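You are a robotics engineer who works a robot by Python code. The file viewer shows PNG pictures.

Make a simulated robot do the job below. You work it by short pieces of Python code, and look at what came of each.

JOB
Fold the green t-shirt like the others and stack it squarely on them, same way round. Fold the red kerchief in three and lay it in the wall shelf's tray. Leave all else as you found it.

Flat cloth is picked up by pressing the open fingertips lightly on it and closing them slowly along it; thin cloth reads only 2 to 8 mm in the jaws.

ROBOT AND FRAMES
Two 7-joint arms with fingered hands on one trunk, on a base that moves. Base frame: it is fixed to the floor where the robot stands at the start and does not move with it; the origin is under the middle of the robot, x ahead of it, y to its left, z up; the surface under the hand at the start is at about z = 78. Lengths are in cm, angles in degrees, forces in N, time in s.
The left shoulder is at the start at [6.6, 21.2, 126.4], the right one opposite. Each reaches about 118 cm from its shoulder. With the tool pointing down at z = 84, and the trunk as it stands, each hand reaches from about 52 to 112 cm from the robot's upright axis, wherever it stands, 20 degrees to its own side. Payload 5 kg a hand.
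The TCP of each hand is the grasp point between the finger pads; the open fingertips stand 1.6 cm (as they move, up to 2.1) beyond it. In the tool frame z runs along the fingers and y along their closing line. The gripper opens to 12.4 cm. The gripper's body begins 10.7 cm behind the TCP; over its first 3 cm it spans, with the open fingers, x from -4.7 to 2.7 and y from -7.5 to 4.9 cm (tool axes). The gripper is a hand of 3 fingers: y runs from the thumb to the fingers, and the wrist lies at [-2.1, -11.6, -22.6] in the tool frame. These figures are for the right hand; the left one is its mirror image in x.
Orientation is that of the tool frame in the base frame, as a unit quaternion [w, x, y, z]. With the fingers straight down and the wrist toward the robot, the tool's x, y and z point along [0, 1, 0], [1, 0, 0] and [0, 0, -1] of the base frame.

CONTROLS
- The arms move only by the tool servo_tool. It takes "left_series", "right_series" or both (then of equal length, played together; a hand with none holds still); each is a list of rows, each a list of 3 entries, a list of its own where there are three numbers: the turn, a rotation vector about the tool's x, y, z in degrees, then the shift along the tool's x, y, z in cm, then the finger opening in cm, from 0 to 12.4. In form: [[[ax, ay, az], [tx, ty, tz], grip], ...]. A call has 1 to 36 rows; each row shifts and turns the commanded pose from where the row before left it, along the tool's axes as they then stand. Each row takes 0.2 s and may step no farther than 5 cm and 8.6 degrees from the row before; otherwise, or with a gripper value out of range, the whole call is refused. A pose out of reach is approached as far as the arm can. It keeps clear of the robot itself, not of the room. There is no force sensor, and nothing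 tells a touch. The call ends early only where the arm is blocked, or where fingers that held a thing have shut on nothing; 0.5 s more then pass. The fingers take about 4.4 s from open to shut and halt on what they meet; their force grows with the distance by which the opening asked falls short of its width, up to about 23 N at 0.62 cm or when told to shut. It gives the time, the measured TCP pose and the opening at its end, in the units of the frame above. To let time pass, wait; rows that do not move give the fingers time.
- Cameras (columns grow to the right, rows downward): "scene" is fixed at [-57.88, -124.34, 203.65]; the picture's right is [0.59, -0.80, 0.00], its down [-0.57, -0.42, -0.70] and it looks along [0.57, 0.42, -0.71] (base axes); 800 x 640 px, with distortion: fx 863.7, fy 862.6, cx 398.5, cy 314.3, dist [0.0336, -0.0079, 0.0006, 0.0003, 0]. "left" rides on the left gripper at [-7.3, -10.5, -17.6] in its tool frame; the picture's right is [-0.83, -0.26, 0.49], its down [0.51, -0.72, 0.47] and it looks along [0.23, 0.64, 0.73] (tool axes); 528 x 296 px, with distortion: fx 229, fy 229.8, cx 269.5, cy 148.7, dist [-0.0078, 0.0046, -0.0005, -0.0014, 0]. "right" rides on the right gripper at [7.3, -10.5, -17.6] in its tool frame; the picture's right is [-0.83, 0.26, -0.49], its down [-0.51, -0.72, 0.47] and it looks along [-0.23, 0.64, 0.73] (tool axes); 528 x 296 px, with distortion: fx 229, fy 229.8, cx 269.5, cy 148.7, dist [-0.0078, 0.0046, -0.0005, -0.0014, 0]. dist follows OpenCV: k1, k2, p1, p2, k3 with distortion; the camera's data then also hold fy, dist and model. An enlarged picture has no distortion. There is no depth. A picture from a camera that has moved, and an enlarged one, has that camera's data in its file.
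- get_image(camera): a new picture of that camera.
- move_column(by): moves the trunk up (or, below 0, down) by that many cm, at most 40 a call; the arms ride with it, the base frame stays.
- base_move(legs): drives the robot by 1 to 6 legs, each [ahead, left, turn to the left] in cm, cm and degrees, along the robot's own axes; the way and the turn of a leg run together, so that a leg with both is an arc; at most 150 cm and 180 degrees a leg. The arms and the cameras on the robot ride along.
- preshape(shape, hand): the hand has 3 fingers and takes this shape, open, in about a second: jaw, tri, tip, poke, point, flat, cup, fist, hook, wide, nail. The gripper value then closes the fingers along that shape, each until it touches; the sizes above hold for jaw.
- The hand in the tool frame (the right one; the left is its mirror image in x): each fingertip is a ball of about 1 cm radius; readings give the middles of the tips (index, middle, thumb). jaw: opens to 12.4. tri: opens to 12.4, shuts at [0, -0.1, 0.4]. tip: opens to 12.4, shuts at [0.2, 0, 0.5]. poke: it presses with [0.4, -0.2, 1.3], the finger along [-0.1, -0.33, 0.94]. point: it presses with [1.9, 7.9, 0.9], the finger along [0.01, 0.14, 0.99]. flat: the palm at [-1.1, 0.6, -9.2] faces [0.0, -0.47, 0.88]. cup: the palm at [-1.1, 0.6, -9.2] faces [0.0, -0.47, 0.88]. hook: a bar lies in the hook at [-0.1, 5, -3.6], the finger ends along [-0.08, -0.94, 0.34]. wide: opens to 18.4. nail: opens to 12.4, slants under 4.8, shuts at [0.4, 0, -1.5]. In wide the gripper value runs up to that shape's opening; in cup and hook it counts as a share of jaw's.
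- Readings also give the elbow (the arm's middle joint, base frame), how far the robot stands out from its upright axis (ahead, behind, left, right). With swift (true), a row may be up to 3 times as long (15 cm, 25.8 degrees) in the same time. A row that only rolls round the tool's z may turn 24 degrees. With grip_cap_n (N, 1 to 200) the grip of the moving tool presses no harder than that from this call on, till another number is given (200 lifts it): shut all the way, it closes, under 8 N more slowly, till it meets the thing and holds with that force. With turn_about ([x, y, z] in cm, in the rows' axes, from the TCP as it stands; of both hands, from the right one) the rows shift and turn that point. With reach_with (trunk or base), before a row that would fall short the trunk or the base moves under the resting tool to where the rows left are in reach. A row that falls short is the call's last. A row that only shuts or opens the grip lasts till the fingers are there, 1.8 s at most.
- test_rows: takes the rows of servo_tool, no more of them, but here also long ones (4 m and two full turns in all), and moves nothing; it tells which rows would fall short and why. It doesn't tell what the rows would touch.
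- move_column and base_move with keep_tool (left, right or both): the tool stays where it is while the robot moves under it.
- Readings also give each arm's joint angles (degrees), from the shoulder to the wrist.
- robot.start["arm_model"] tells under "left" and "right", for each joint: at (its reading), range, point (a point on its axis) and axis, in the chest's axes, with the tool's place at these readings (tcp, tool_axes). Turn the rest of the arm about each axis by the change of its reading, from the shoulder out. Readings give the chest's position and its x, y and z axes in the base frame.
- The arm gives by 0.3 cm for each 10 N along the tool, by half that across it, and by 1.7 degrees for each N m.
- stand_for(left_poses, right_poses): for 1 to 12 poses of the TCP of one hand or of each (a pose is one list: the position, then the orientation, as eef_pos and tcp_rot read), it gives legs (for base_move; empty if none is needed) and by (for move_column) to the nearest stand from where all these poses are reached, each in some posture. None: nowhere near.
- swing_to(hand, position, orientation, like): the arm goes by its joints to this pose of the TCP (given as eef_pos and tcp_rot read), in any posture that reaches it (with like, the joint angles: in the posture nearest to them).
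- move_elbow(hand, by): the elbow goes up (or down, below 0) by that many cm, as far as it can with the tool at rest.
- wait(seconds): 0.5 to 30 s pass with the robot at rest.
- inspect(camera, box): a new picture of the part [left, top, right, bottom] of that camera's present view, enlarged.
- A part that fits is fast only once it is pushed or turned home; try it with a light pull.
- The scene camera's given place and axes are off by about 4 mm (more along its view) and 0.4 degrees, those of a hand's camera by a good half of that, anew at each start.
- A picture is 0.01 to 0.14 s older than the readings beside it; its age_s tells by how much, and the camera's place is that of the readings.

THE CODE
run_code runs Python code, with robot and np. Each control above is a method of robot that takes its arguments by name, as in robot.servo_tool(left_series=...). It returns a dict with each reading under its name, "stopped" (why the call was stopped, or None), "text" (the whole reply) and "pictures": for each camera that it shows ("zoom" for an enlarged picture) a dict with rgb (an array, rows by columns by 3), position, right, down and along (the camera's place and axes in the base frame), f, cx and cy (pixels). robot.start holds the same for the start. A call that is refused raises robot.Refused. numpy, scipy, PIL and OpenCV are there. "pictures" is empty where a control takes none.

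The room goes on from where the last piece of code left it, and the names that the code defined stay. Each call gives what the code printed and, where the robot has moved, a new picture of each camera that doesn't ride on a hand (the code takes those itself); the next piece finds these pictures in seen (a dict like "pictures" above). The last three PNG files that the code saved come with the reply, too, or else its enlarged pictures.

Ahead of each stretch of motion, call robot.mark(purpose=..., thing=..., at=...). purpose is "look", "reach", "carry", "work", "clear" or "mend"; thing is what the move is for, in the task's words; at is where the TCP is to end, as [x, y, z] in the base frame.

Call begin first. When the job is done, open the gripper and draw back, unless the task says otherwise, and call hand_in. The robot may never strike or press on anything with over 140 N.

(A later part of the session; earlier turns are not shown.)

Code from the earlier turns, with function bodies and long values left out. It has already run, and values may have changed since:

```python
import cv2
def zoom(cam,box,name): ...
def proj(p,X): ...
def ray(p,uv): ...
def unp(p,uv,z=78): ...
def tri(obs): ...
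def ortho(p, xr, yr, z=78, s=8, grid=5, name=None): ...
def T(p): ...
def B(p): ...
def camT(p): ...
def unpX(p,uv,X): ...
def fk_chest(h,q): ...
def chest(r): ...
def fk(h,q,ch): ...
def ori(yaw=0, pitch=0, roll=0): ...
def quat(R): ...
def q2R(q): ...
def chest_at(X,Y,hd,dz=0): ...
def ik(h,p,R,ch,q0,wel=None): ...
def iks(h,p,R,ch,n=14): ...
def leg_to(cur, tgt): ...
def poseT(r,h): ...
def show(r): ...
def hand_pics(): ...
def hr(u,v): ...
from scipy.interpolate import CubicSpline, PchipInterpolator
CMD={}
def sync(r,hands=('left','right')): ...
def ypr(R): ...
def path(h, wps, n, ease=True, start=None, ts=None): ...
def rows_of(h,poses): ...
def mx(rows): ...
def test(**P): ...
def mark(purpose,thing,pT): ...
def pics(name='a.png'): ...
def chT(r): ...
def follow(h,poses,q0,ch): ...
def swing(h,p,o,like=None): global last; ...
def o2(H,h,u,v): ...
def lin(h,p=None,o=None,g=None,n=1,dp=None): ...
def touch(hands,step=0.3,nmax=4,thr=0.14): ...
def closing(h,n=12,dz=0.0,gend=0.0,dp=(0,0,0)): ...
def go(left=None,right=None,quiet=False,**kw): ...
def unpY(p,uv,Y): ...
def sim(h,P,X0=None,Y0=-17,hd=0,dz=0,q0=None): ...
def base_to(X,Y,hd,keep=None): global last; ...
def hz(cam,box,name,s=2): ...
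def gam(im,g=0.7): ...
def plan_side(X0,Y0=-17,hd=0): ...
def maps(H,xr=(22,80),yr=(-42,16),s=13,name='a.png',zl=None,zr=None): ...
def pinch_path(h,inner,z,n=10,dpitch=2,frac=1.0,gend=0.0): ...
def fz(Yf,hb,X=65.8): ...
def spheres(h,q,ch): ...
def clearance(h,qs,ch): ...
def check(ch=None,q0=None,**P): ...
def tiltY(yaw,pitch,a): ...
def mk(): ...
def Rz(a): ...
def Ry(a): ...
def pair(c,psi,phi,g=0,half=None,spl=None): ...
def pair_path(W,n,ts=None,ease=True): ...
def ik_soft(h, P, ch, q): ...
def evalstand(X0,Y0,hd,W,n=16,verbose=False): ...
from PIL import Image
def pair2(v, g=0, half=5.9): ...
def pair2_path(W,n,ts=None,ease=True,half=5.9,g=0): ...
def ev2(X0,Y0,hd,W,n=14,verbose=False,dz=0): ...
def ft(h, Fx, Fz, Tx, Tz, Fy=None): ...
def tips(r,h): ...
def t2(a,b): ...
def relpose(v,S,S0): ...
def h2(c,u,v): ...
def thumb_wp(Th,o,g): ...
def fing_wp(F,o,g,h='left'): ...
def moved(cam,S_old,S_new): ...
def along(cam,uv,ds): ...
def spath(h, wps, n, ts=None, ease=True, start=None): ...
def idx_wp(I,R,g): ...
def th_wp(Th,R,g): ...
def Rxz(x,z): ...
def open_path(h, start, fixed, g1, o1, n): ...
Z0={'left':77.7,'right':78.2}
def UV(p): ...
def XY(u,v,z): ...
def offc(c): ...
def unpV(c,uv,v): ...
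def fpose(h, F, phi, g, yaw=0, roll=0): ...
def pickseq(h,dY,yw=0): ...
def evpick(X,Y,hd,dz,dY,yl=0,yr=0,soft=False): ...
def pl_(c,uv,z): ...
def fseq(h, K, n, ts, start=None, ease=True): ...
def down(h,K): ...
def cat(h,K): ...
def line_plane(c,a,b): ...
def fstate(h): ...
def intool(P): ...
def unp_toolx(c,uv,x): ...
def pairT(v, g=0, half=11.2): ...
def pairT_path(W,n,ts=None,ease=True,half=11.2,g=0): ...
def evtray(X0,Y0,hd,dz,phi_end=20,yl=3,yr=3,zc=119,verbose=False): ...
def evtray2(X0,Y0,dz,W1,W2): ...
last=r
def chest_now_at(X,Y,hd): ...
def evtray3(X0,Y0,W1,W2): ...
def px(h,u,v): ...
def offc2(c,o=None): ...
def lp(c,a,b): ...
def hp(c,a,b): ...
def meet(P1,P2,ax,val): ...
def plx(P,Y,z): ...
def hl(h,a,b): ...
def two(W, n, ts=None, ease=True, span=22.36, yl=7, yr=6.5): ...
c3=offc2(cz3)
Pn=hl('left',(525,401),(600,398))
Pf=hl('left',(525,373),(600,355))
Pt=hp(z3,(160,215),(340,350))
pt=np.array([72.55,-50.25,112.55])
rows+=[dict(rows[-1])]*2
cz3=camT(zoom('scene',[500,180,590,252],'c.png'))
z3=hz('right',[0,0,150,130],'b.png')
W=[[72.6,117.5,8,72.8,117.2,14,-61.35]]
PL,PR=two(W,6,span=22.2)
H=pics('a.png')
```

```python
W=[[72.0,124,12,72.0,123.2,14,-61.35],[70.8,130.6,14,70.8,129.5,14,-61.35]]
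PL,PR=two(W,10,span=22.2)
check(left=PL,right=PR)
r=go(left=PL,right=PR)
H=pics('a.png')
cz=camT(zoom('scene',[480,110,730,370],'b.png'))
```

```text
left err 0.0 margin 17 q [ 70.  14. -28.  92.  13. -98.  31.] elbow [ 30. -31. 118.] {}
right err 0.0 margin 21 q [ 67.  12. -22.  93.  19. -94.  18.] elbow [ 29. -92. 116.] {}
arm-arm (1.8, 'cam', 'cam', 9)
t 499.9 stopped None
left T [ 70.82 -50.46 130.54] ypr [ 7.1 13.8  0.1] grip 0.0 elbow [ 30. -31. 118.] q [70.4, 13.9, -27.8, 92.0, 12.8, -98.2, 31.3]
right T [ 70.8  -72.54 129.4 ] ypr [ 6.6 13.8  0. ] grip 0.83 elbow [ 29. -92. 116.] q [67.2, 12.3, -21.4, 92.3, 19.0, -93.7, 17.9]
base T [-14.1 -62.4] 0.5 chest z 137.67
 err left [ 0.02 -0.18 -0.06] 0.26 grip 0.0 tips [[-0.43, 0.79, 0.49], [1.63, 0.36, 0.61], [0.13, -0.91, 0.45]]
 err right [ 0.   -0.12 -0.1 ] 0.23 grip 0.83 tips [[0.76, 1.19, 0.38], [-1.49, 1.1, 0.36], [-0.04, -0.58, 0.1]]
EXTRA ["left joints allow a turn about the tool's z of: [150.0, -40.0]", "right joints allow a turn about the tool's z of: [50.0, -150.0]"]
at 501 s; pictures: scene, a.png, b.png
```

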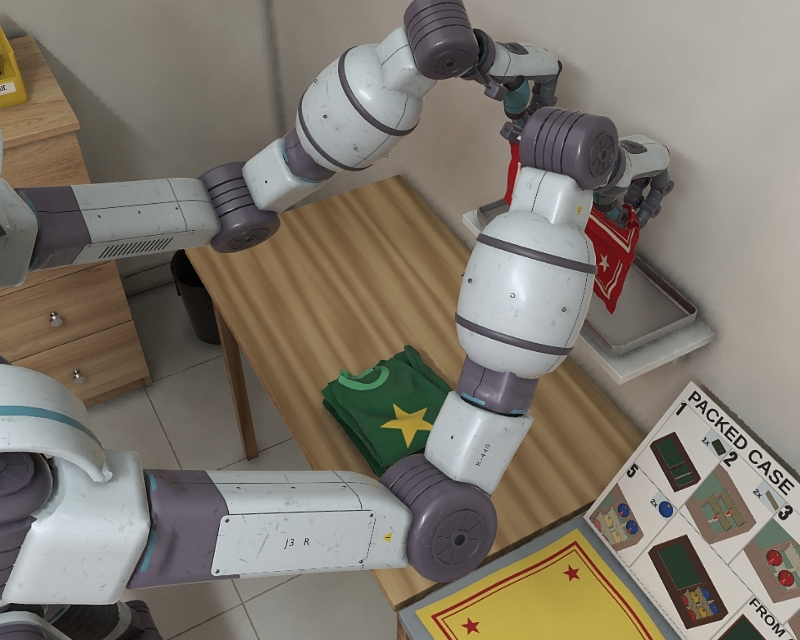

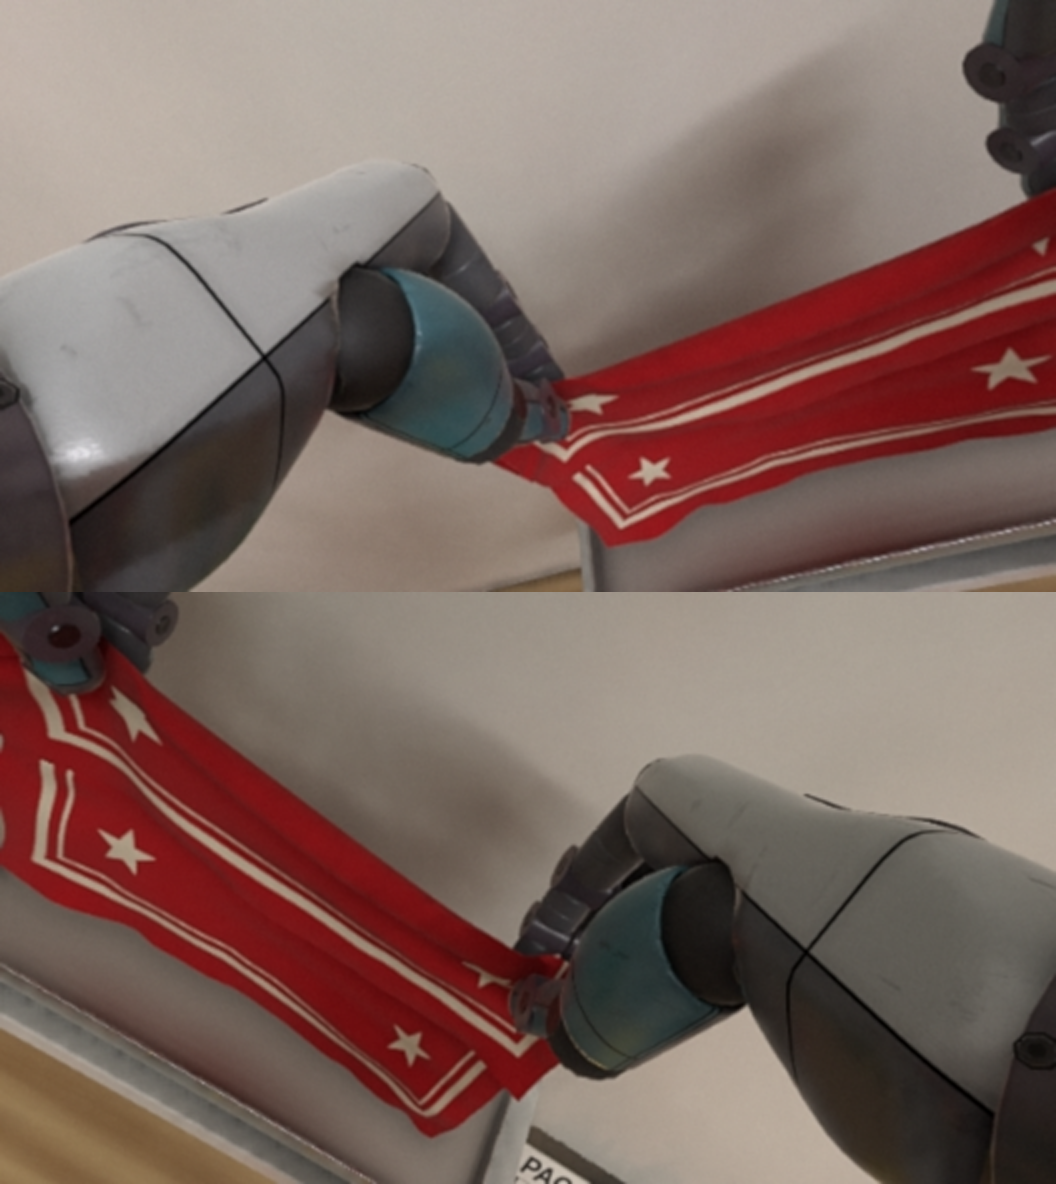

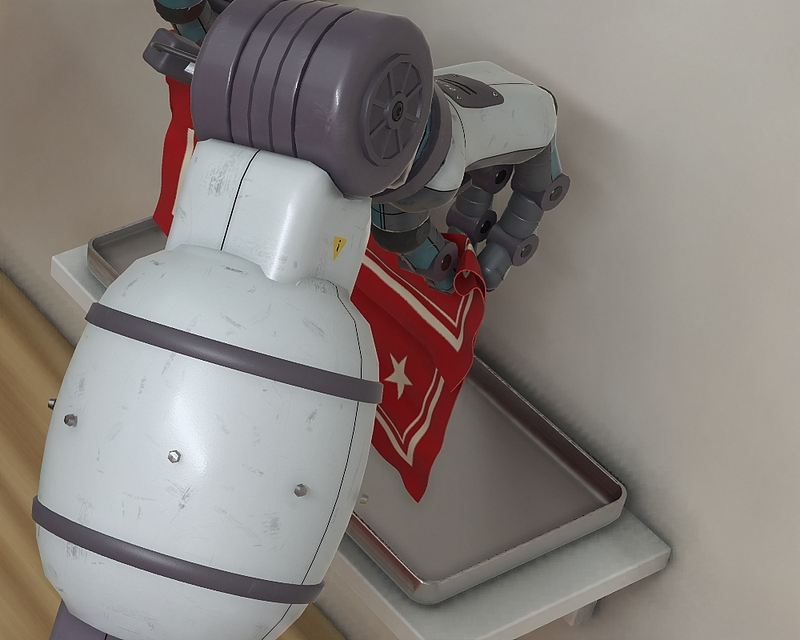

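```python
c1=offc2(cz); pR=poseT(last,'right')[0]; pL=poseT(last,'left')[0]
cz2=camT(zoom('scene',[570,200,700,320],'a.png')); c2=offc2(cz2)
for nm,obs in [('long L stripe',[px('left',623,528),px('right',32,861)]),('long L star',[px('left',650,471),px('right',125,850)]),
  ('long R star',[px('left',1010,369),px('right',408,1046),(c1,(399,375))]),('long R stripe',[px('right',426,1117),(c1,(412,465))]),('long R corner',[px('right',432,1136),(c1,(418,502))]),
  ('short L stripe',[px('left',565,460),px('right',52,738)]),('short L star',[px('left',590,403),px('right',133,714)]),
  ('short R stripe',[px('right',521,1057),(c1,(458,351))]),('short R corner',[px('right',521,1100),(c1,(448,394))]),('long L corner',[px('left',607,545),(c1,(153,216))])]:
    X,res=tri(obs); print(nm,X,res)
print(pL,pR)
# mid-span: intersect the edge lines seen by the two hand cameras with X=const
for X in (69,70,71,72):
    print(X,'long edge',unpX(*px('left',830,465),X).round(1),unpX(*px('right',290,1040),X).round(1),'short stripe',unpX(*px('left',800,372),X).round(1),unpX(*px('right',300,930),X).round(1))
```

```text
long L stripe [ 69.2  -48.77 118.58] [0.05 0.05]
long L star [ 70.67 -52.   121.14] [0.09 0.09]
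long R star [ 71.12 -69.63 118.79] [0.2  0.15 0.1 ]
long R stripe [ 70.21 -73.23 114.81] [0.01 0.01]
long R corner [ 70.17 -74.52 112.89] [0.12 0.12]
short L stripe [ 69.9  -49.36 126.25] [0.12 0.12]
short L star [ 69.73 -52.85 130.02] [0.21 0.21]
short R stripe [ 70.45 -74.33 124.6 ] [0.02 0.02]
short R corner [ 69.19 -75.62 123.04] [0.16 0.16]
long L corner [ 69.87 -46.12 115.31] [0.03 0.03]
[ 70.81830921 -50.45762955 130.54      ] [ 70.80420829 -72.53984414 129.4       ]
69 long edge [ 69.  -60.6 119. ] [ 69.  -63.9 116.9] short stripe [ 69.  -60.9 127.4] [ 69.  -62.  125.7]
70 long edge [ 70.  -60.7 116.7] [ 70.  -63.6 114.8] short stripe [ 70.  -61.  125.9] [ 70.  -61.7 124.3]
71 long edge [ 71.  -60.8 114.5] [ 71.  -63.4 112.8] short stripe [ 71.  -61.2 124.4] [ 71.  -61.3 123. ]
72 long edge [ 72.  -60.9 112.2] [ 72.  -63.2 110.8] short stripe [ 72.  -61.3 122.9] [ 72.  -60.9 121.6]
at 501 s; pictures: a.png
```

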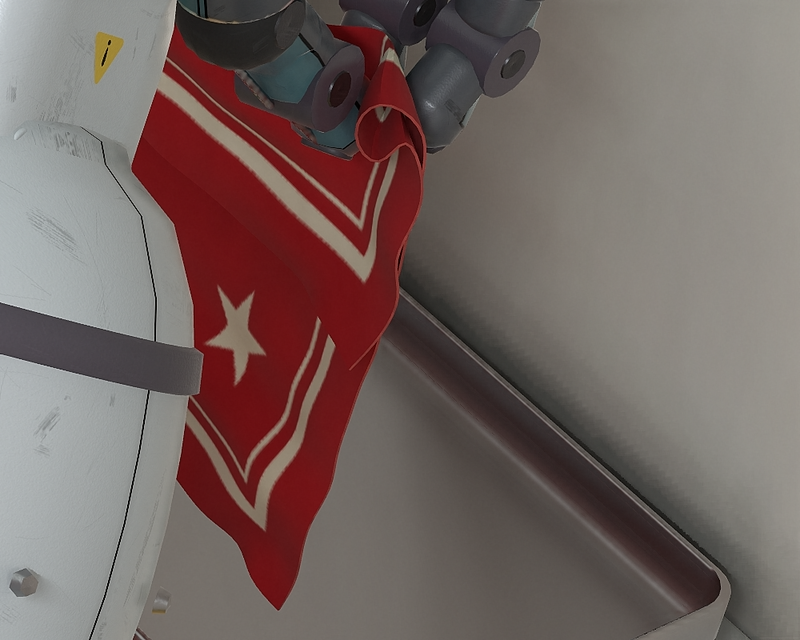

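```python
SR=tri([px('right',408,1046),(c2,(236,335))])[0]; print('R star',SR)
print('R stripe corner',tri([px('right',426,1117),(c2,(264,529))]),'R corner',tri([px('right',432,1136),(c2,(279,609))]))
def rayz(o,zs): return [unp(*o,z).round(1) for z in zs]
for nm,o in [('L star by left',px('left',650,471)),('L star by right',px('right',125,850))]:
    print(nm,[(P.tolist(),round(float(np.linalg.norm(P-SR)),1)) for P in rayz(o,(117,118,119,120,121))])
SS=np.array([70.45,-74.33,124.6])
for nm,o in [('short L stripe by left',px('left',565,460)),('by right',px('right',52,738))]:
    print(nm,[(P.tolist(),round(float(np.linalg.norm(P-SS)),1)) for P in rayz(o,(124,125,126,127))])
LS=np.array([70.21,-73.23,114.81])
for nm,o in [('long L stripe by left',px('left',623,528)),('by right',px('right',32,861))]:
    print(nm,[(P.tolist(),round(float(np.linalg.norm(P-LS)),1)) for P in rayz(o,(115,116,117,118))])
cz3=camT(zoom('scene',[480,110,580,220],'a.png'))
z4=hz('left',[220,170,360,290],'b.png'); z3=hz('right',[0,0,150,170],'c.png')
```

```text
R star [ 71.34 -69.56 118.6 ]
R stripe corner (array([ 70.19, -73.22, 114.8 ]), array([0.03, 0.03])) R corner (array([ 70.19, -74.53, 112.87]), array([0.12, 0.12]))
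L star by left [([72.9, -50.7, 117.0], 19.0), ([72.3, -51.0, 118.0], 18.6), ([71.8, -51.3, 119.0], 18.3), ([71.2, -51.6, 120.0], 18.0), ([70.7, -51.9, 121.0], 17.8)]
L star by right [([73.5, -49.3, 117.0], 20.4), ([72.8, -50.0, 118.0], 19.6), ([72.2, -50.6, 119.0], 19.0), ([71.5, -51.3, 120.0], 18.3), ([70.9, -51.9, 121.0], 17.8)]
short L stripe by left [([71.2, -48.1, 124.0], 26.2), ([70.6, -48.7, 125.0], 25.6), ([69.9, -49.2, 126.0], 25.2), ([69.3, -49.7, 127.0], 24.8)]
by right [([71.9, -47.1, 124.0], 27.3), ([71.0, -48.1, 125.0], 26.2), ([70.2, -49.1, 126.0], 25.3), ([69.4, -50.1, 127.0], 24.4)]
long L stripe by left [([70.7, -47.3, 115.0], 25.9), ([70.3, -47.7, 116.0], 25.6), ([69.9, -48.1, 117.0], 25.2), ([69.4, -48.5, 118.0], 24.9)]
by right [([71.2, -46.2, 115.0], 27.0), ([70.6, -46.9, 116.0], 26.4), ([70.1, -47.7, 117.0], 25.6), ([69.6, -48.4, 118.0], 25.0)]
at 501 s; pictures: a.png, b.png, c.png
```

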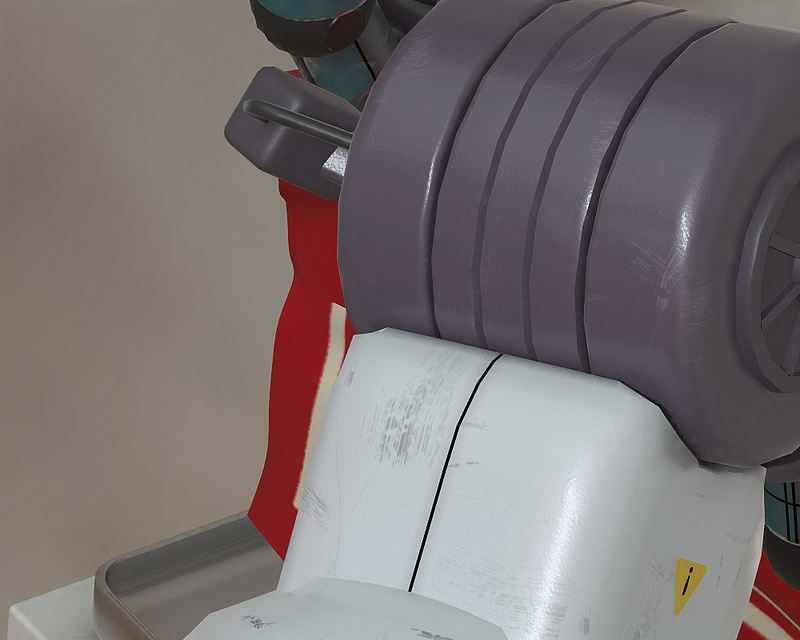

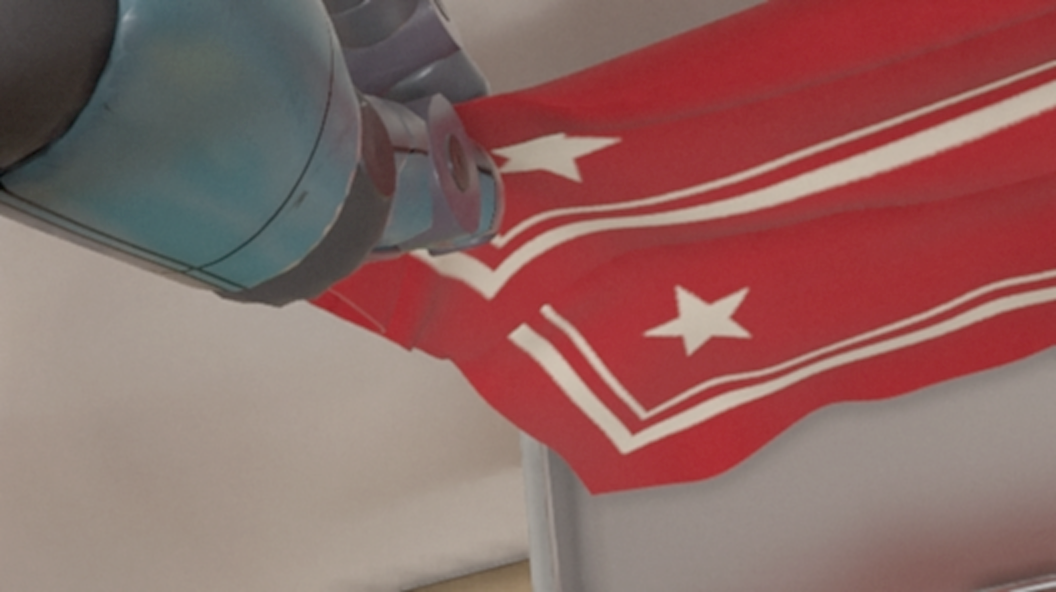

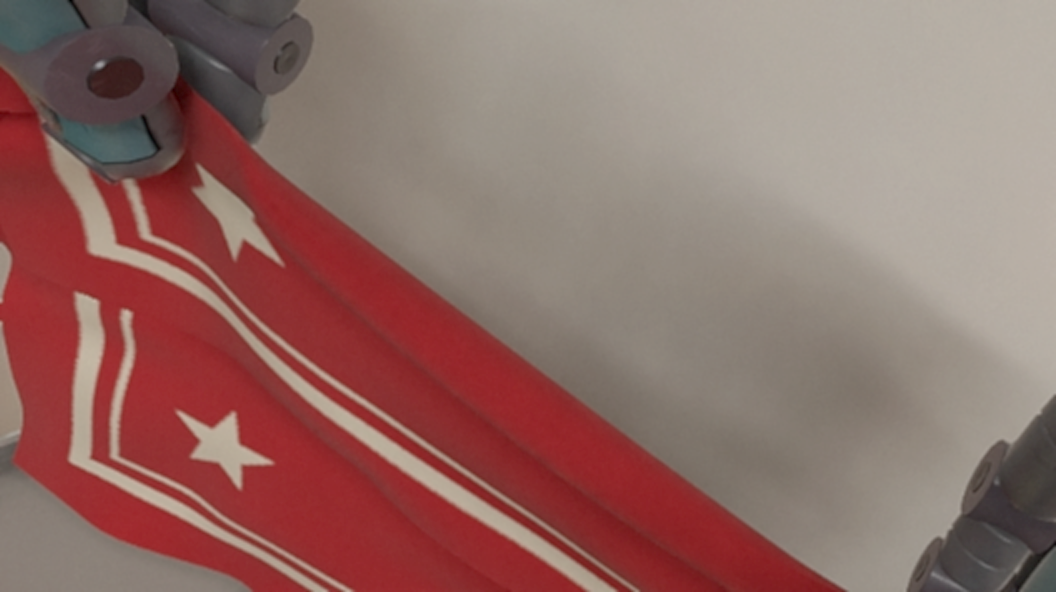

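```python
import time
def sim2d(paths,cfg,Tsec=3.0,dt=0.001,NL=30,NS=12,snap=0):
    # paths: (B,K,3) pinch x, height over floor, phi at equal times; cfg: (B,6) long, short, clamp offset, mu floor, mu cloth, bending length
    Bn=len(cfg); K=paths.shape[1]; N=NL+NS+4
    hl_=cfg[:,0]/NL; hs=cfg[:,1]/NS
    segA=np.r_[np.arange(0,NL+1),np.arange(NL+2,N-1)]; segB=segA+1
    rest=np.concatenate([np.repeat(hl_[:,None],NL+1,1),np.repeat(hs[:,None],NS+1,1)],1)
    mid=np.r_[np.arange(1,NL+1),np.arange(NL+3,N-1)]
    kb=981*cfg[:,5:6]**3/np.concatenate([np.repeat(hl_[:,None],NL,1),np.repeat(hs[:,None],NS,1)],1)**4
    w=np.ones(N); w[[0,1,NL+2,NL+3]]=0
    def clamp(v):
        a=np.radians(v[:,2]+cfg[:,2]); d=np.sin(a)-1j*np.cos(a); p=v[:,0]+1j*v[:,1]; n=d*1j*0.11
        return np.stack([p+n-d*hl_,p+n,p-n-d*hs,p-n],1)
    x=np.zeros((Bn,N),complex); c=clamp(paths[:,0]); x[:,[0,1,NL+2,NL+3]]=c
    x[:,2:NL+2]=c[:,1:2]-1j*hl_[:,None]*np.arange(1,NL+1); x[:,NL+4:]=c[:,3:4]-0.05-1j*hs[:,None]*np.arange(1,NS+1)
    v=np.zeros_like(x); bi=np.arange(Bn)[:,None]; idx=np.arange(N)
    strand=idx>=NL+2
    ban=(strand[:,None]==strand[segA][None,:])&(np.abs(idx[:,None]-segA[None,:]-0.5)<4)
    ns=int(Tsec/dt); pre=400; post=300; out=[]; th=0.2
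    ev=[(segA[k::2],segB[k::2],rest[:,k::2]) for k in (0,1)]
    for s in range(-pre,ns+post):
        u=min(max(s/ns,0),1)*(K-1); k=min(int(u),K-2); P=paths[:,k]+(u-k)*(paths[:,k+1]-paths[:,k])
        cv=(x[:,mid-1]-2*x[:,mid]+x[:,mid+1])*kb; a=np.full_like(x,-981j)
        a[:,mid-1]-=cv; a[:,mid]+=2*cv; a[:,mid+1]-=cv
        v=v*(1-(12 if s<0 else 4)*dt)+a*dt; x0=x; x=x+v*dt*w; x[:,[0,1,NL+2,NL+3]]=clamp(P)
        for it in range(3):
            for A,B_,r0 in ev:
                d=x[:,B_]-x[:,A]; e=d*(1-r0/np.abs(d))/np.maximum(w[A]+w[B_],1)
                x[:,A]+=e*w[A]; x[:,B_]-=e*w[B_]
        if s%8==0:
            D=np.abs(x[:,:,None]-0.5*(x[:,segA]+x[:,segB])[:,None,:])+ban*99; j=segA[D.argmin(2)]
        a_,b_=x[bi,j],x[bi,j+1]; e=b_-a_; t=np.clip(((x-a_)*e.conj()).real/np.abs(e)**2,0,1); dd=x-(a_+t*e); ad=np.abs(dd)+1e-9
        pen=np.maximum(th-ad,0)*0.5
        if pen.any():
            n=dd/ad; rel=(x-x0)-((a_-x0[bi,j])*(1-t)+(b_-x0[bi,j+1])*t); rt=(rel*(1j*n).conj()).real*0.5
            J=(n*pen-1j*n*np.clip(rt,-cfg[:,4:5]*pen,cfg[:,4:5]*pen))*0.6
            ii=np.concatenate([(bi*N+j).ravel(),(bi*N+j+1).ravel()]); ww=np.concatenate([(J*(1-t)).ravel(),(J*t).ravel()])
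            x=x+(J-(np.bincount(ii,ww.real,Bn*N)+1j*np.bincount(ii,ww.imag,Bn*N)).reshape(Bn,N))*w
        pen=np.maximum(0.1-x.imag,0)*w; dx=(x-x0).real
        x=x+1j*pen-np.clip(dx,-cfg[:,3:4]*pen,cfg[:,3:4]*pen)
        x=x-np.maximum(x.real-82.4,0)*w
        v=(x-x0)/dt
        if snap and s>=0 and s%(ns//snap)==0: out.append(x.copy())
    return x,out
def mkpath(W,K=61,ts=None):
    V=np.array(W,float); D=np.diff(V,axis=0); d=np.maximum(np.hypot(D[:,0],D[:,1]),0.1*np.abs(D[:,2]))+1e-3; s=np.r_[0,np.cumsum(d)]/d.sum()
    t=np.linspace(0,1,K); t=0.45*t+0.55*(0.5-0.5*np.cos(np.pi*t))
    return PchipInterpolator(s,V)(np.clip(t,0,1))
def draw2d(Xs,name,cols=6,NL=30,sc=11,hh=13):
    W_=int(17*sc); Hh=int(hh*sc); rows=(len(Xs)+cols-1)//cols; im=np.full((rows*Hh,cols*W_,3),255,np.uint8)
    for i,x in enumerate(Xs):
        ox,oy=(i%cols)*W_,(i//cols+1)*Hh-4
        f=lambda z: np.stack([ox+(z.real-66.5)*sc,oy-np.minimum(z.imag,hh-0.5)*sc],1).astype(np.int32)
        cv2.polylines(im,[f(np.array([67.2+2j,67.2,82.6,82.6+2j]))],False,(150,150,150),1)
        cv2.polylines(im,[f(x[1:NL+2])],False,(200,0,0),1,cv2.LINE_AA); cv2.polylines(im,[f(x[NL+3:])],False,(0,0,220),1,cv2.LINE_AA)
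        cv2.putText(im,str(i),(ox+2,oy-Hh+18),0,.4,(0,0,0),1)
    Image.fromarray(im).save(name)
Wa=[(71.5,16.8,14),(73.5,15.2,14),(77,11.5,25),(79,7.6,35),(78.3,6.3,30),(76,5.4,18),(74,3.6,10),(73,1.6,3)]
cf=np.array([[16.0,6.4,o,m,0.8,1.9] for o in (-25,0) for m in (0.3,0.7)])
t0=time.time(); x,S=sim2d(np.array([mkpath(Wa)]*len(cf)),cf,snap=11); print(time.time()-t0)
draw2d([s[b] for b in range(len(cf)) for s in S[1:]+[x]],'a.png',cols=6)
```

```text
0.9519579410552979
at 501 s; pictures: a.png
```

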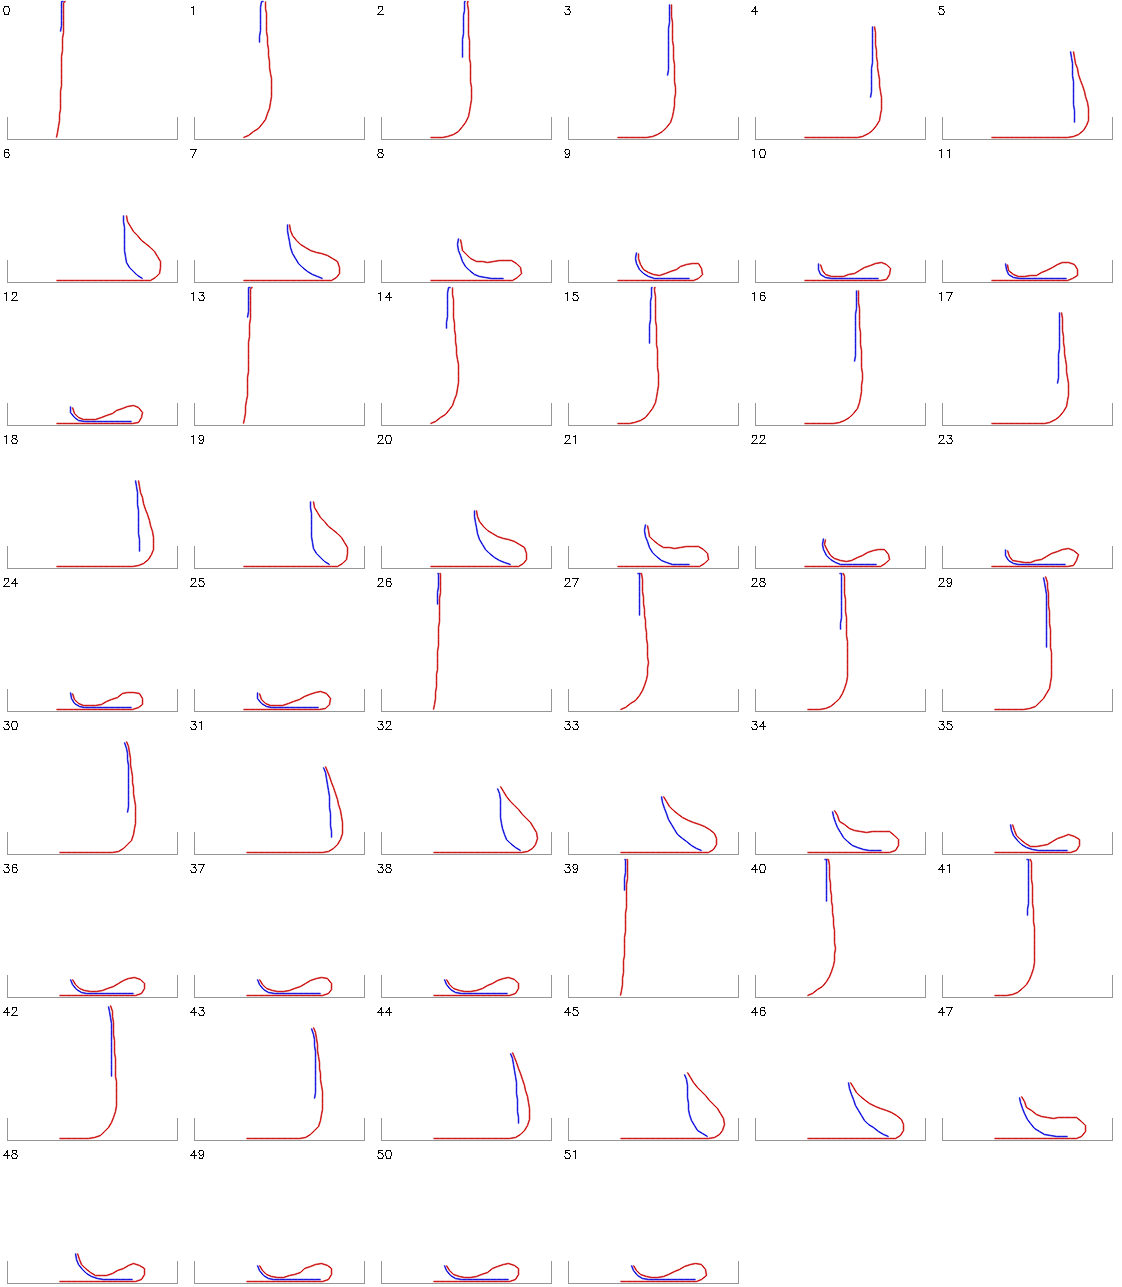

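```python
rng=np.random.default_rng(0); n=40
cf=np.c_[rng.uniform(15.3,17.0,n),rng.uniform(5.6,7.9,n),rng.uniform(-45,15,n),rng.uniform(0.2,0.8,n),rng.uniform(0.4,1.0,n),rng.uniform(1.5,2.2,n)]
def score(x,NL=30):
    s=x[:,NL+3:]; l=x[:,1:NL+2]
    tuck=(s.real.max(1)-s[:,-1].real); ltuck=l[:,-1].real-l[:,18:].real.min(1)
    hump=s[:,5:].imag.max(1)
    return 'tucked %d  longtuck %d  hump>1 %d  shorttip %.1f+-%.1f  longtip %.1f+-%.1f  far %.1f+-%.1f'%((tuck>0.3).sum(),(ltuck>0.3).sum(),(hump>1).sum(),s[:,-1].real.mean(),s[:,-1].real.std(),l[:,-1].real.mean(),l[:,-1].real.std(),l.real.max(1).mean(),l.real.max(1).std())
cands={'a':Wa,
 'b':[(71.5,17.5,14),(73.5,15.4,14),(77,11.7,22),(79,8.4,30),(77.8,6.9,22),(75.3,5.6,10),(73.3,3.6,3),(72.6,1.6,0)],
 'c':[(71.5,17.5,14),(73.5,15.4,14),(77,11.7,28),(79.5,8.2,42),(78.3,6.6,35),(75.8,5.4,18),(73.6,3.6,6),(72.6,1.6,0)],
 'd':[(71.5,17.5,14),(73.5,15.4,14),(77,11.7,22),(79,7.6,30),(77.5,6.0,18),(75.3,4.9,6),(73.4,3.2,0),(72.6,1.6,0)],
 'e':[(71.5,17.5,14),(73.5,15.4,14),(77,11.7,28),(79.5,7.6,42),(78.0,6.0,30),(75.5,4.9,14),(73.5,3.2,4),(72.6,1.6,0)],
 'first':[(71.5,17.5,14),(73.5,15.4,14),(77,11.7,35),(78.8,7.5,46),(78.2,5.3,44),(76.2,3.5,38),(73.9,2.5,26),(72.6,1.6,0)]}
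Xs={}
for k,W_ in cands.items():
    t0=time.time(); x,_=sim2d(np.array([mkpath(W_)]*n),cf,Tsec=4.0); Xs[k]=x; print(k,score(x),round(time.time()-t0,1))
draw2d([Xs[k][i] for k in cands for i in range(12)],'a.png',cols=6,hh=5)
```

```text
a tucked 3  longtuck 3  hump>1 3  shorttip 77.9+-3.3  longtip 72.3+-2.0  far 79.6+-1.0 2.5
b tucked 0  longtuck 1  hump>1 1  shorttip 78.4+-0.7  longtip 72.4+-0.8  far 79.8+-0.5 2.5
c tucked 0  longtuck 0  hump>1 0  shorttip 78.5+-0.6  longtip 72.3+-0.7  far 79.8+-0.3 2.5
d tucked 0  longtuck 1  hump>1 0  shorttip 78.5+-0.6  longtip 72.5+-1.1  far 79.8+-0.3 2.4
e tucked 0  longtuck 1  hump>1 1  shorttip 78.4+-0.7  longtip 72.5+-1.5  far 79.8+-0.3 2.4
first tucked 0  longtuck 0  hump>1 0  shorttip 78.5+-0.7  longtip 72.3+-0.7  far 79.8+-0.3 2.5
at 501 s; pictures: a.png
```

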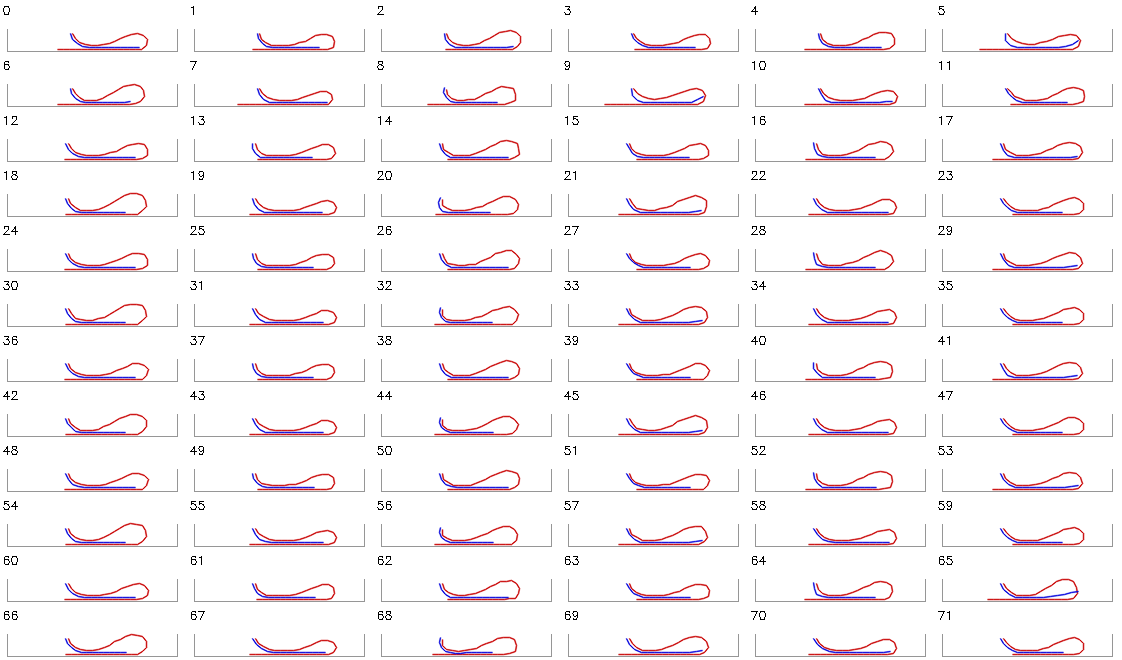

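```python
cf[:,0]=rng.uniform(15.3,16.8,n); cf[:,1]=rng.uniform(5.9,7.4,n); cf[:,2]=rng.uniform(-55,10,n)
cands={
 'f':[(70.3,17.6,14),(72.3,15.4,18),(76.3,11.3,32),(79.5,8.0,45),(78.4,6.7,44),(76.0,5.5,36),(74.2,3.7,20),(73.2,1.6,3)],
 'g':[(70.3,17.6,14),(72.3,15.2,18),(76.3,10.9,32),(79.5,7.6,45),(78.4,6.4,42),(76.0,5.3,30),(74.2,3.6,15),(73.2,1.6,3)],
 'h':[(70.0,17.6,14),(72.0,15.4,18),(76.3,11.0,32),(79.5,7.8,45),(78.2,6.6,44),(75.4,5.6,34),(73.6,3.9,18),(73.2,1.6,3)],
 'i':[(70.0,17.6,14),(72.0,15.4,18),(76.3,11.0,32),(79.5,7.8,45),(78.2,6.4,44),(75.2,5.2,34),(73.0,3.4,18),(73.0,1.6,3)]}
for k,W_ in cands.items():
    x,_=sim2d(np.array([mkpath(W_)]*n),cf,Tsec=5.0); Xs[k]=x; print(k,score(x))
x,S=sim2d(np.array([mkpath(cands['h'])]*2),np.array([[16.2,6.1,-35,0.4,0.8,1.9],[16.6,7.2,-15,0.4,0.8,1.9]]),Tsec=5,snap=12)
draw2d([s[b] for b in range(2) for s in S[1:12]+[x]],'b.png',cols=6)
draw2d([Xs[k][i] for k in cands for i in range(18)],'a.png',cols=6,hh=5)
```

```text
f tucked 0  longtuck 0  hump>1 0  shorttip 78.9+-0.4  longtip 71.2+-0.5  far 79.5+-0.2
g tucked 3  longtuck 0  hump>1 3  shorttip 78.6+-1.1  longtip 71.0+-0.5  far 79.5+-0.2
h tucked 1  longtuck 0  hump>1 2  shorttip 78.7+-0.6  longtip 70.9+-0.5  far 79.4+-0.2
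i tucked 3  longtuck 0  hump>1 3  shorttip 78.4+-0.9  longtip 70.9+-0.5  far 79.3+-0.2
at 501 s; pictures: b.png, a.png
```

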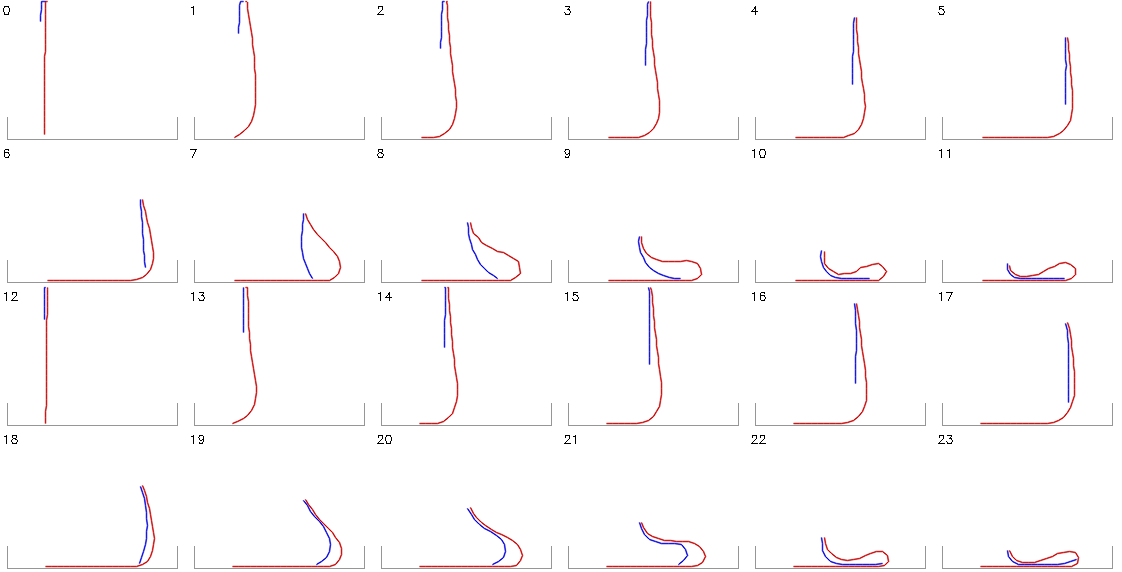

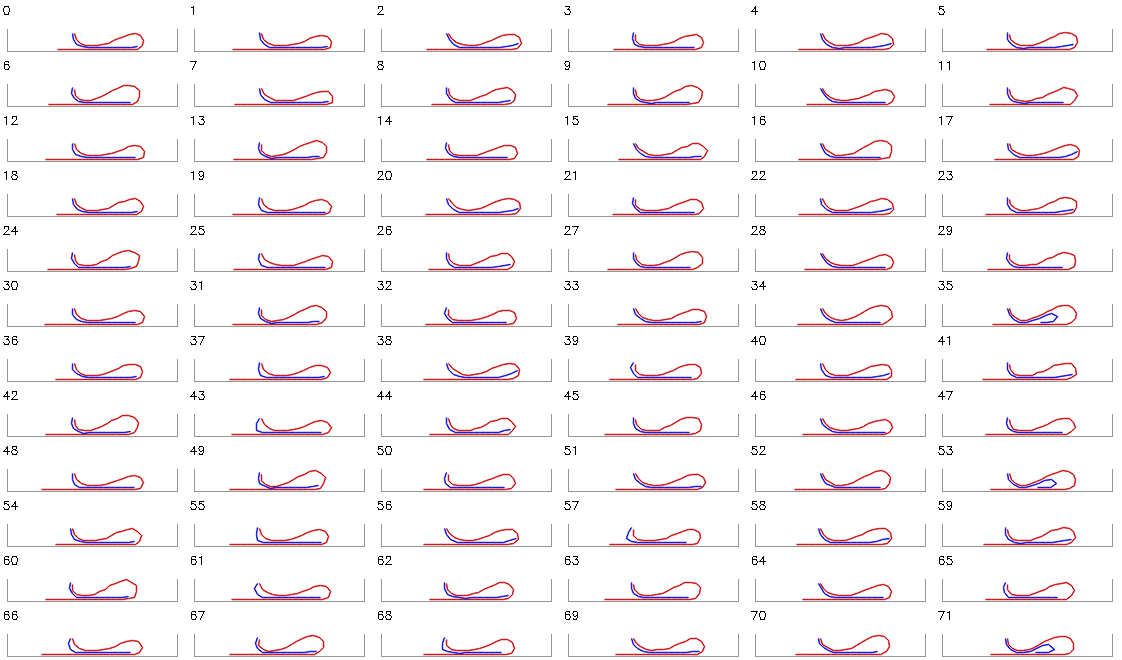

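```python
n=60
cf=np.c_[rng.uniform(15.3,17.0,n),rng.uniform(5.8,8.0,n),rng.uniform(-55,10,n),rng.uniform(0.2,0.8,n),rng.uniform(0.4,1.0,n),rng.uniform(1.5,2.2,n)]
head=[(70.3,17.6,14),(72.3,15.4,18),(76.3,11.3,32)]
cands={
 'f':head+[(79.5,8.0,45),(78.4,6.7,44),(76.0,5.5,36),(74.2,3.7,20),(73.2,1.6,3)],
 'j':head+[(79.5,8.4,45),(78.2,7.2,42),(75.8,5.9,32),(74.0,4.0,16),(73.2,1.6,3)],
 'k':head+[(79.5,8.4,42),(78.0,7.2,34),(75.6,5.9,20),(73.9,4.0,8),(73.2,1.6,3)],
 'l':head+[(79.5,8.6,45),(77.8,7.6,42),(75.3,6.2,32),(73.6,4.2,16),(73.2,1.6,3)]}
for k,W_ in cands.items():
    x,_=sim2d(np.array([mkpath(W_)]*n),cf,Tsec=5.0); Xs[k]=x; print(k,score(x))
def wp(X,h,phi): return [X,110.05+h,phi,X,110.4+h,phi,-61.25]
W=[wp(70.2,17.6,14),wp(72.3,15.3,18),wp(76.3,11.3,32),wp(79.4,8.4,43)]
PL,PR=two(W,20,span=22.2)
check(left=PL,right=PR); t=test(left=PL,right=PR)
if 'every row is in reach' in t['text']:
    mark('work','red kerchief',PR[-1]['p'])
    r=go(left=PL,right=PR)
H=pics('a.png')
cz=camT(zoom('scene',[490,140,730,364],'b.png'))
```

```text
f tucked 4  longtuck 0  hump>1 6  shorttip 78.8+-0.9  longtip 71.2+-0.5  far 79.6+-0.2
j tucked 4  longtuck 0  hump>1 4  shorttip 78.8+-0.9  longtip 71.2+-0.5  far 79.5+-0.2
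k tucked 3  longtuck 0  hump>1 4  shorttip 78.8+-0.8  longtip 71.2+-0.5  far 79.5+-0.2
l tucked 1  longtuck 0  hump>1 3  shorttip 78.8+-0.6  longtip 71.2+-0.5  far 79.6+-0.2
left err 0.0 margin 17 q [ 55.  17. -33.  90. -13. -58.  45.] elbow [ 22. -29. 108.] {'wall': (2.9, 'hand', 19)}
right err 0.0 margin 21 q [ 51.  13. -22.  90.   3. -48.  22.] elbow [ 21. -93. 105.] {'wall': (2.8, 'hand', 19)}
arm-arm (1.7, 'cam', 'cam', 10)
{'left_series': (20, (np.float64(1.11), np.float64(2.82))), 'right_series': (20, (np.float64(1.16), np.float64(2.82)))}
every row is in reach
left fingertips at the last pose, as now bent (base frame): [[52.6, -79.2, 118.5], [52.9, -77.2, 118.2], [51.5, -78.4, 117.4]]
right fingertips at the last pose, as now bent (base frame): [[43.9, -98.3, 119.2], [43.1, -100.4, 119.2], [42.2, -98.6, 118.2]]
t 505.5 stopped None
left T [ 79.53 -50.29 118.45] ypr [ 6.8 43.   0.2] grip 0.0 elbow [ 22. -29. 108.] q [54.6, 16.5, -33.2, 89.5, -13.2, -57.6, 44.9]
right T [ 79.38 -72.43 118.73] ypr [ 6.6 42.8  0.1] grip 0.74 elbow [ 21. -93. 105.] q [50.6, 13.0, -21.9, 90.1, 3.2, -48.3, 21.9]
base T [-14.1 -62.4] 0.5 chest z 137.71
 err left [ 0.13 -0.14  0.  ] 0.26 grip 0.0 tips [[-0.34, 0.9, 0.56], [1.61, 0.31, 0.6], [0.13, -0.91, 0.45]]
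 err right [-0.02 -0.08 -0.07] 0.26 grip 0.74 tips [[0.76, 1.19, 0.38], [-1.49, 1.1, 0.36], [-0.04, -0.58, 0.1]]
EXTRA ["left joints allow a turn about the tool's z of: [230.0, -80.0]", "right joints allow a turn about the tool's z of: [90.0, -210.0]"]
at 506 s; pictures: scene, a.png, b.png
```

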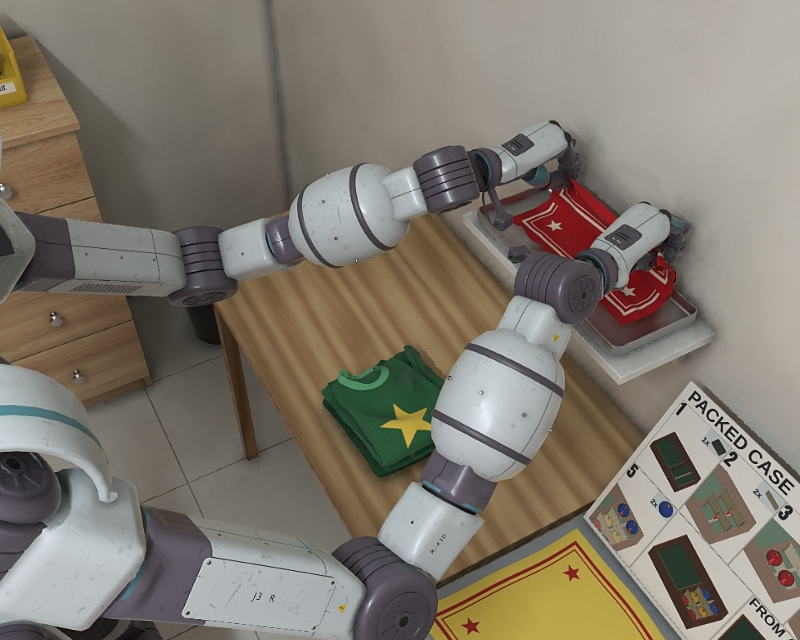

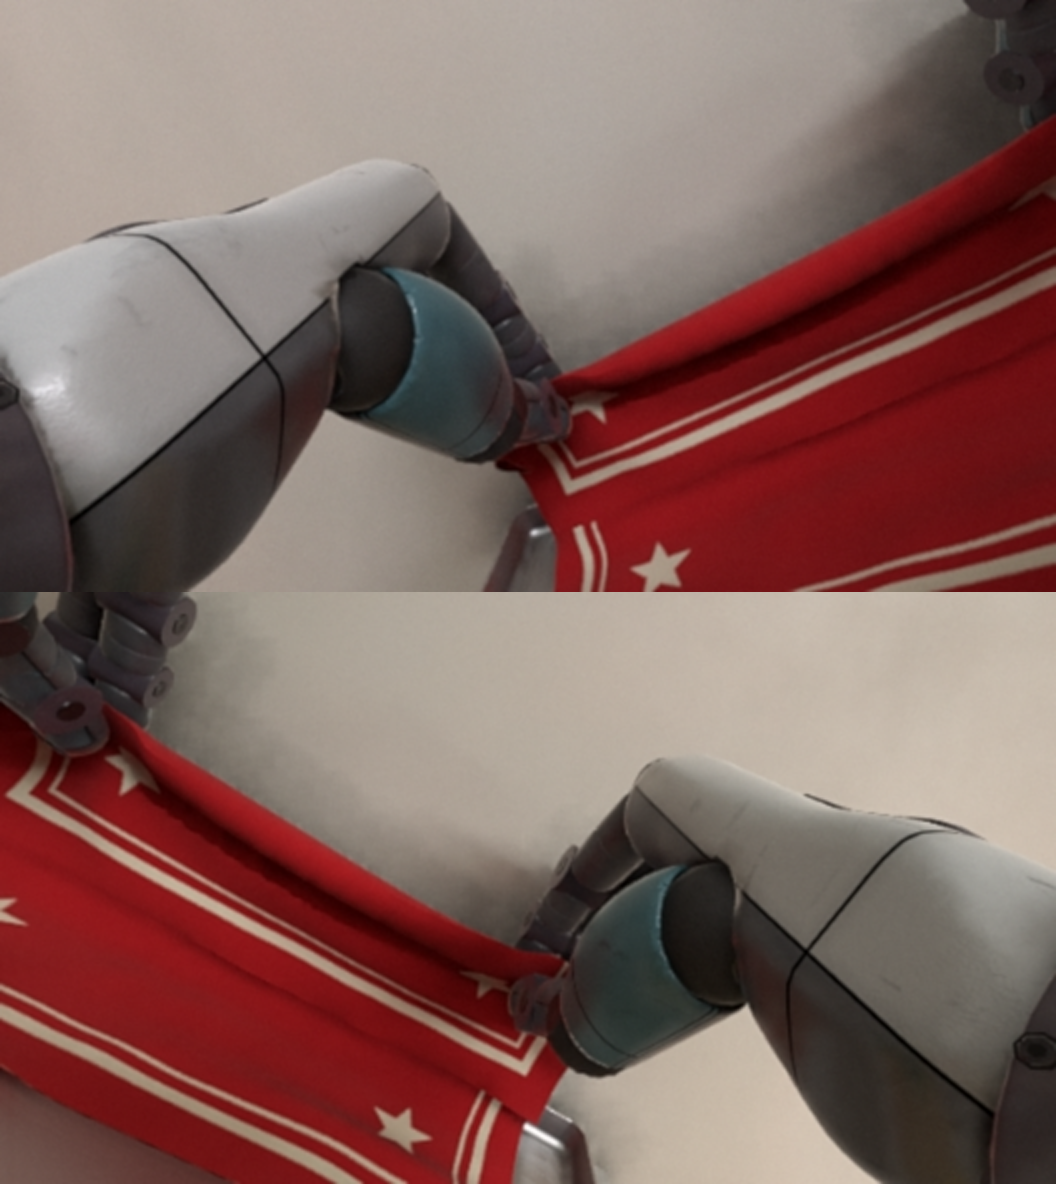

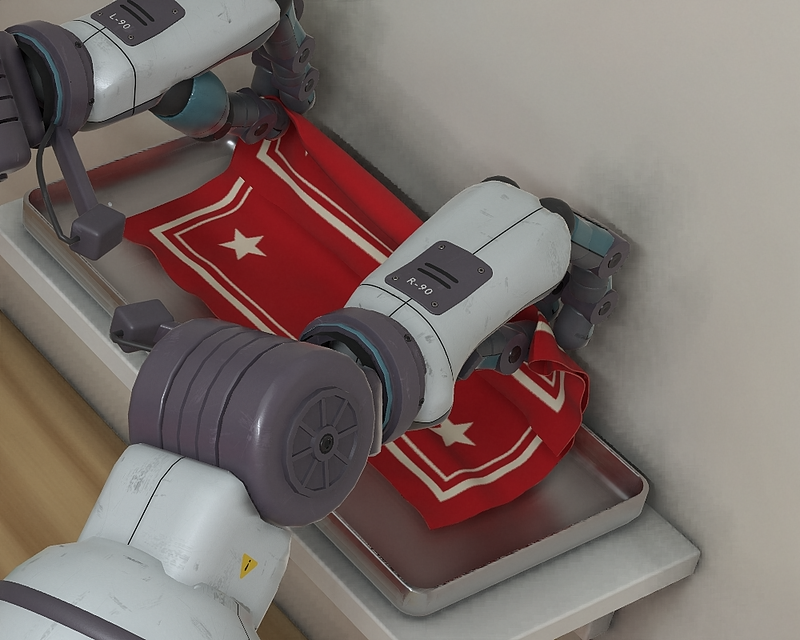

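```python
c1=offc2(cz)
print('long corners',unp(c1,(124,220),110).round(1),unp(c1,(432,528),110).round(1),'stars',unp(c1,(242,245),110).round(1),unp(c1,(456,433),110).round(1))
for nm,obs in [('L star',[px('left',662,568),(c1,(242,245))]),('R star',[px('right',403,1131),(c1,(456,433))]),('short L stripe',[px('left',567,493),(c1,(256,154))]),('short R stripe',[px('right',528,1075),(c1,(558,412))]),('short R corner',[px('right',537,1123),(c1,(557,452))])]:
    print(nm,tri(obs))
Ps=line_plane(c1,(290,192),(380,264)); 
for Y in (-54,-58): print(Y,'short stripe outer',meet(Ps,hl('left',(640,475),(850,378)),1,Y))
maps(H,xr=(62,88),yr=(-84,-38),s=13,name='a.png',zl=109.9,zr=110.2)
cz2=camT(zoom('scene',[610,250,710,330],'b.png'))
```

```text
long corners [ 72.5 -45.8 110. ] [ 72. -75. 110.] stars [ 77.3 -51.2 110. ] [ 77.8 -70.  110. ]
L star (array([ 76.21, -52.28, 110.89]), array([0.26, 0.26]))
R star (array([ 77.45, -70.27, 110.45]), array([0.01, 0.01]))
short L stripe (array([ 80.49, -47.81, 112.86]), array([0.36, 0.36]))
short R stripe (array([ 79.97, -74.39, 114.27]), array([0.01, 0.01]))
short R corner (array([ 79.06, -75.77, 112.87]), array([0.03, 0.03]))
-54 short stripe outer [ 81.89 -54.   111.31]
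-58 short stripe outer [ 81.98 -58.   111.46]
at 506 s; pictures: a.png, b.png
```

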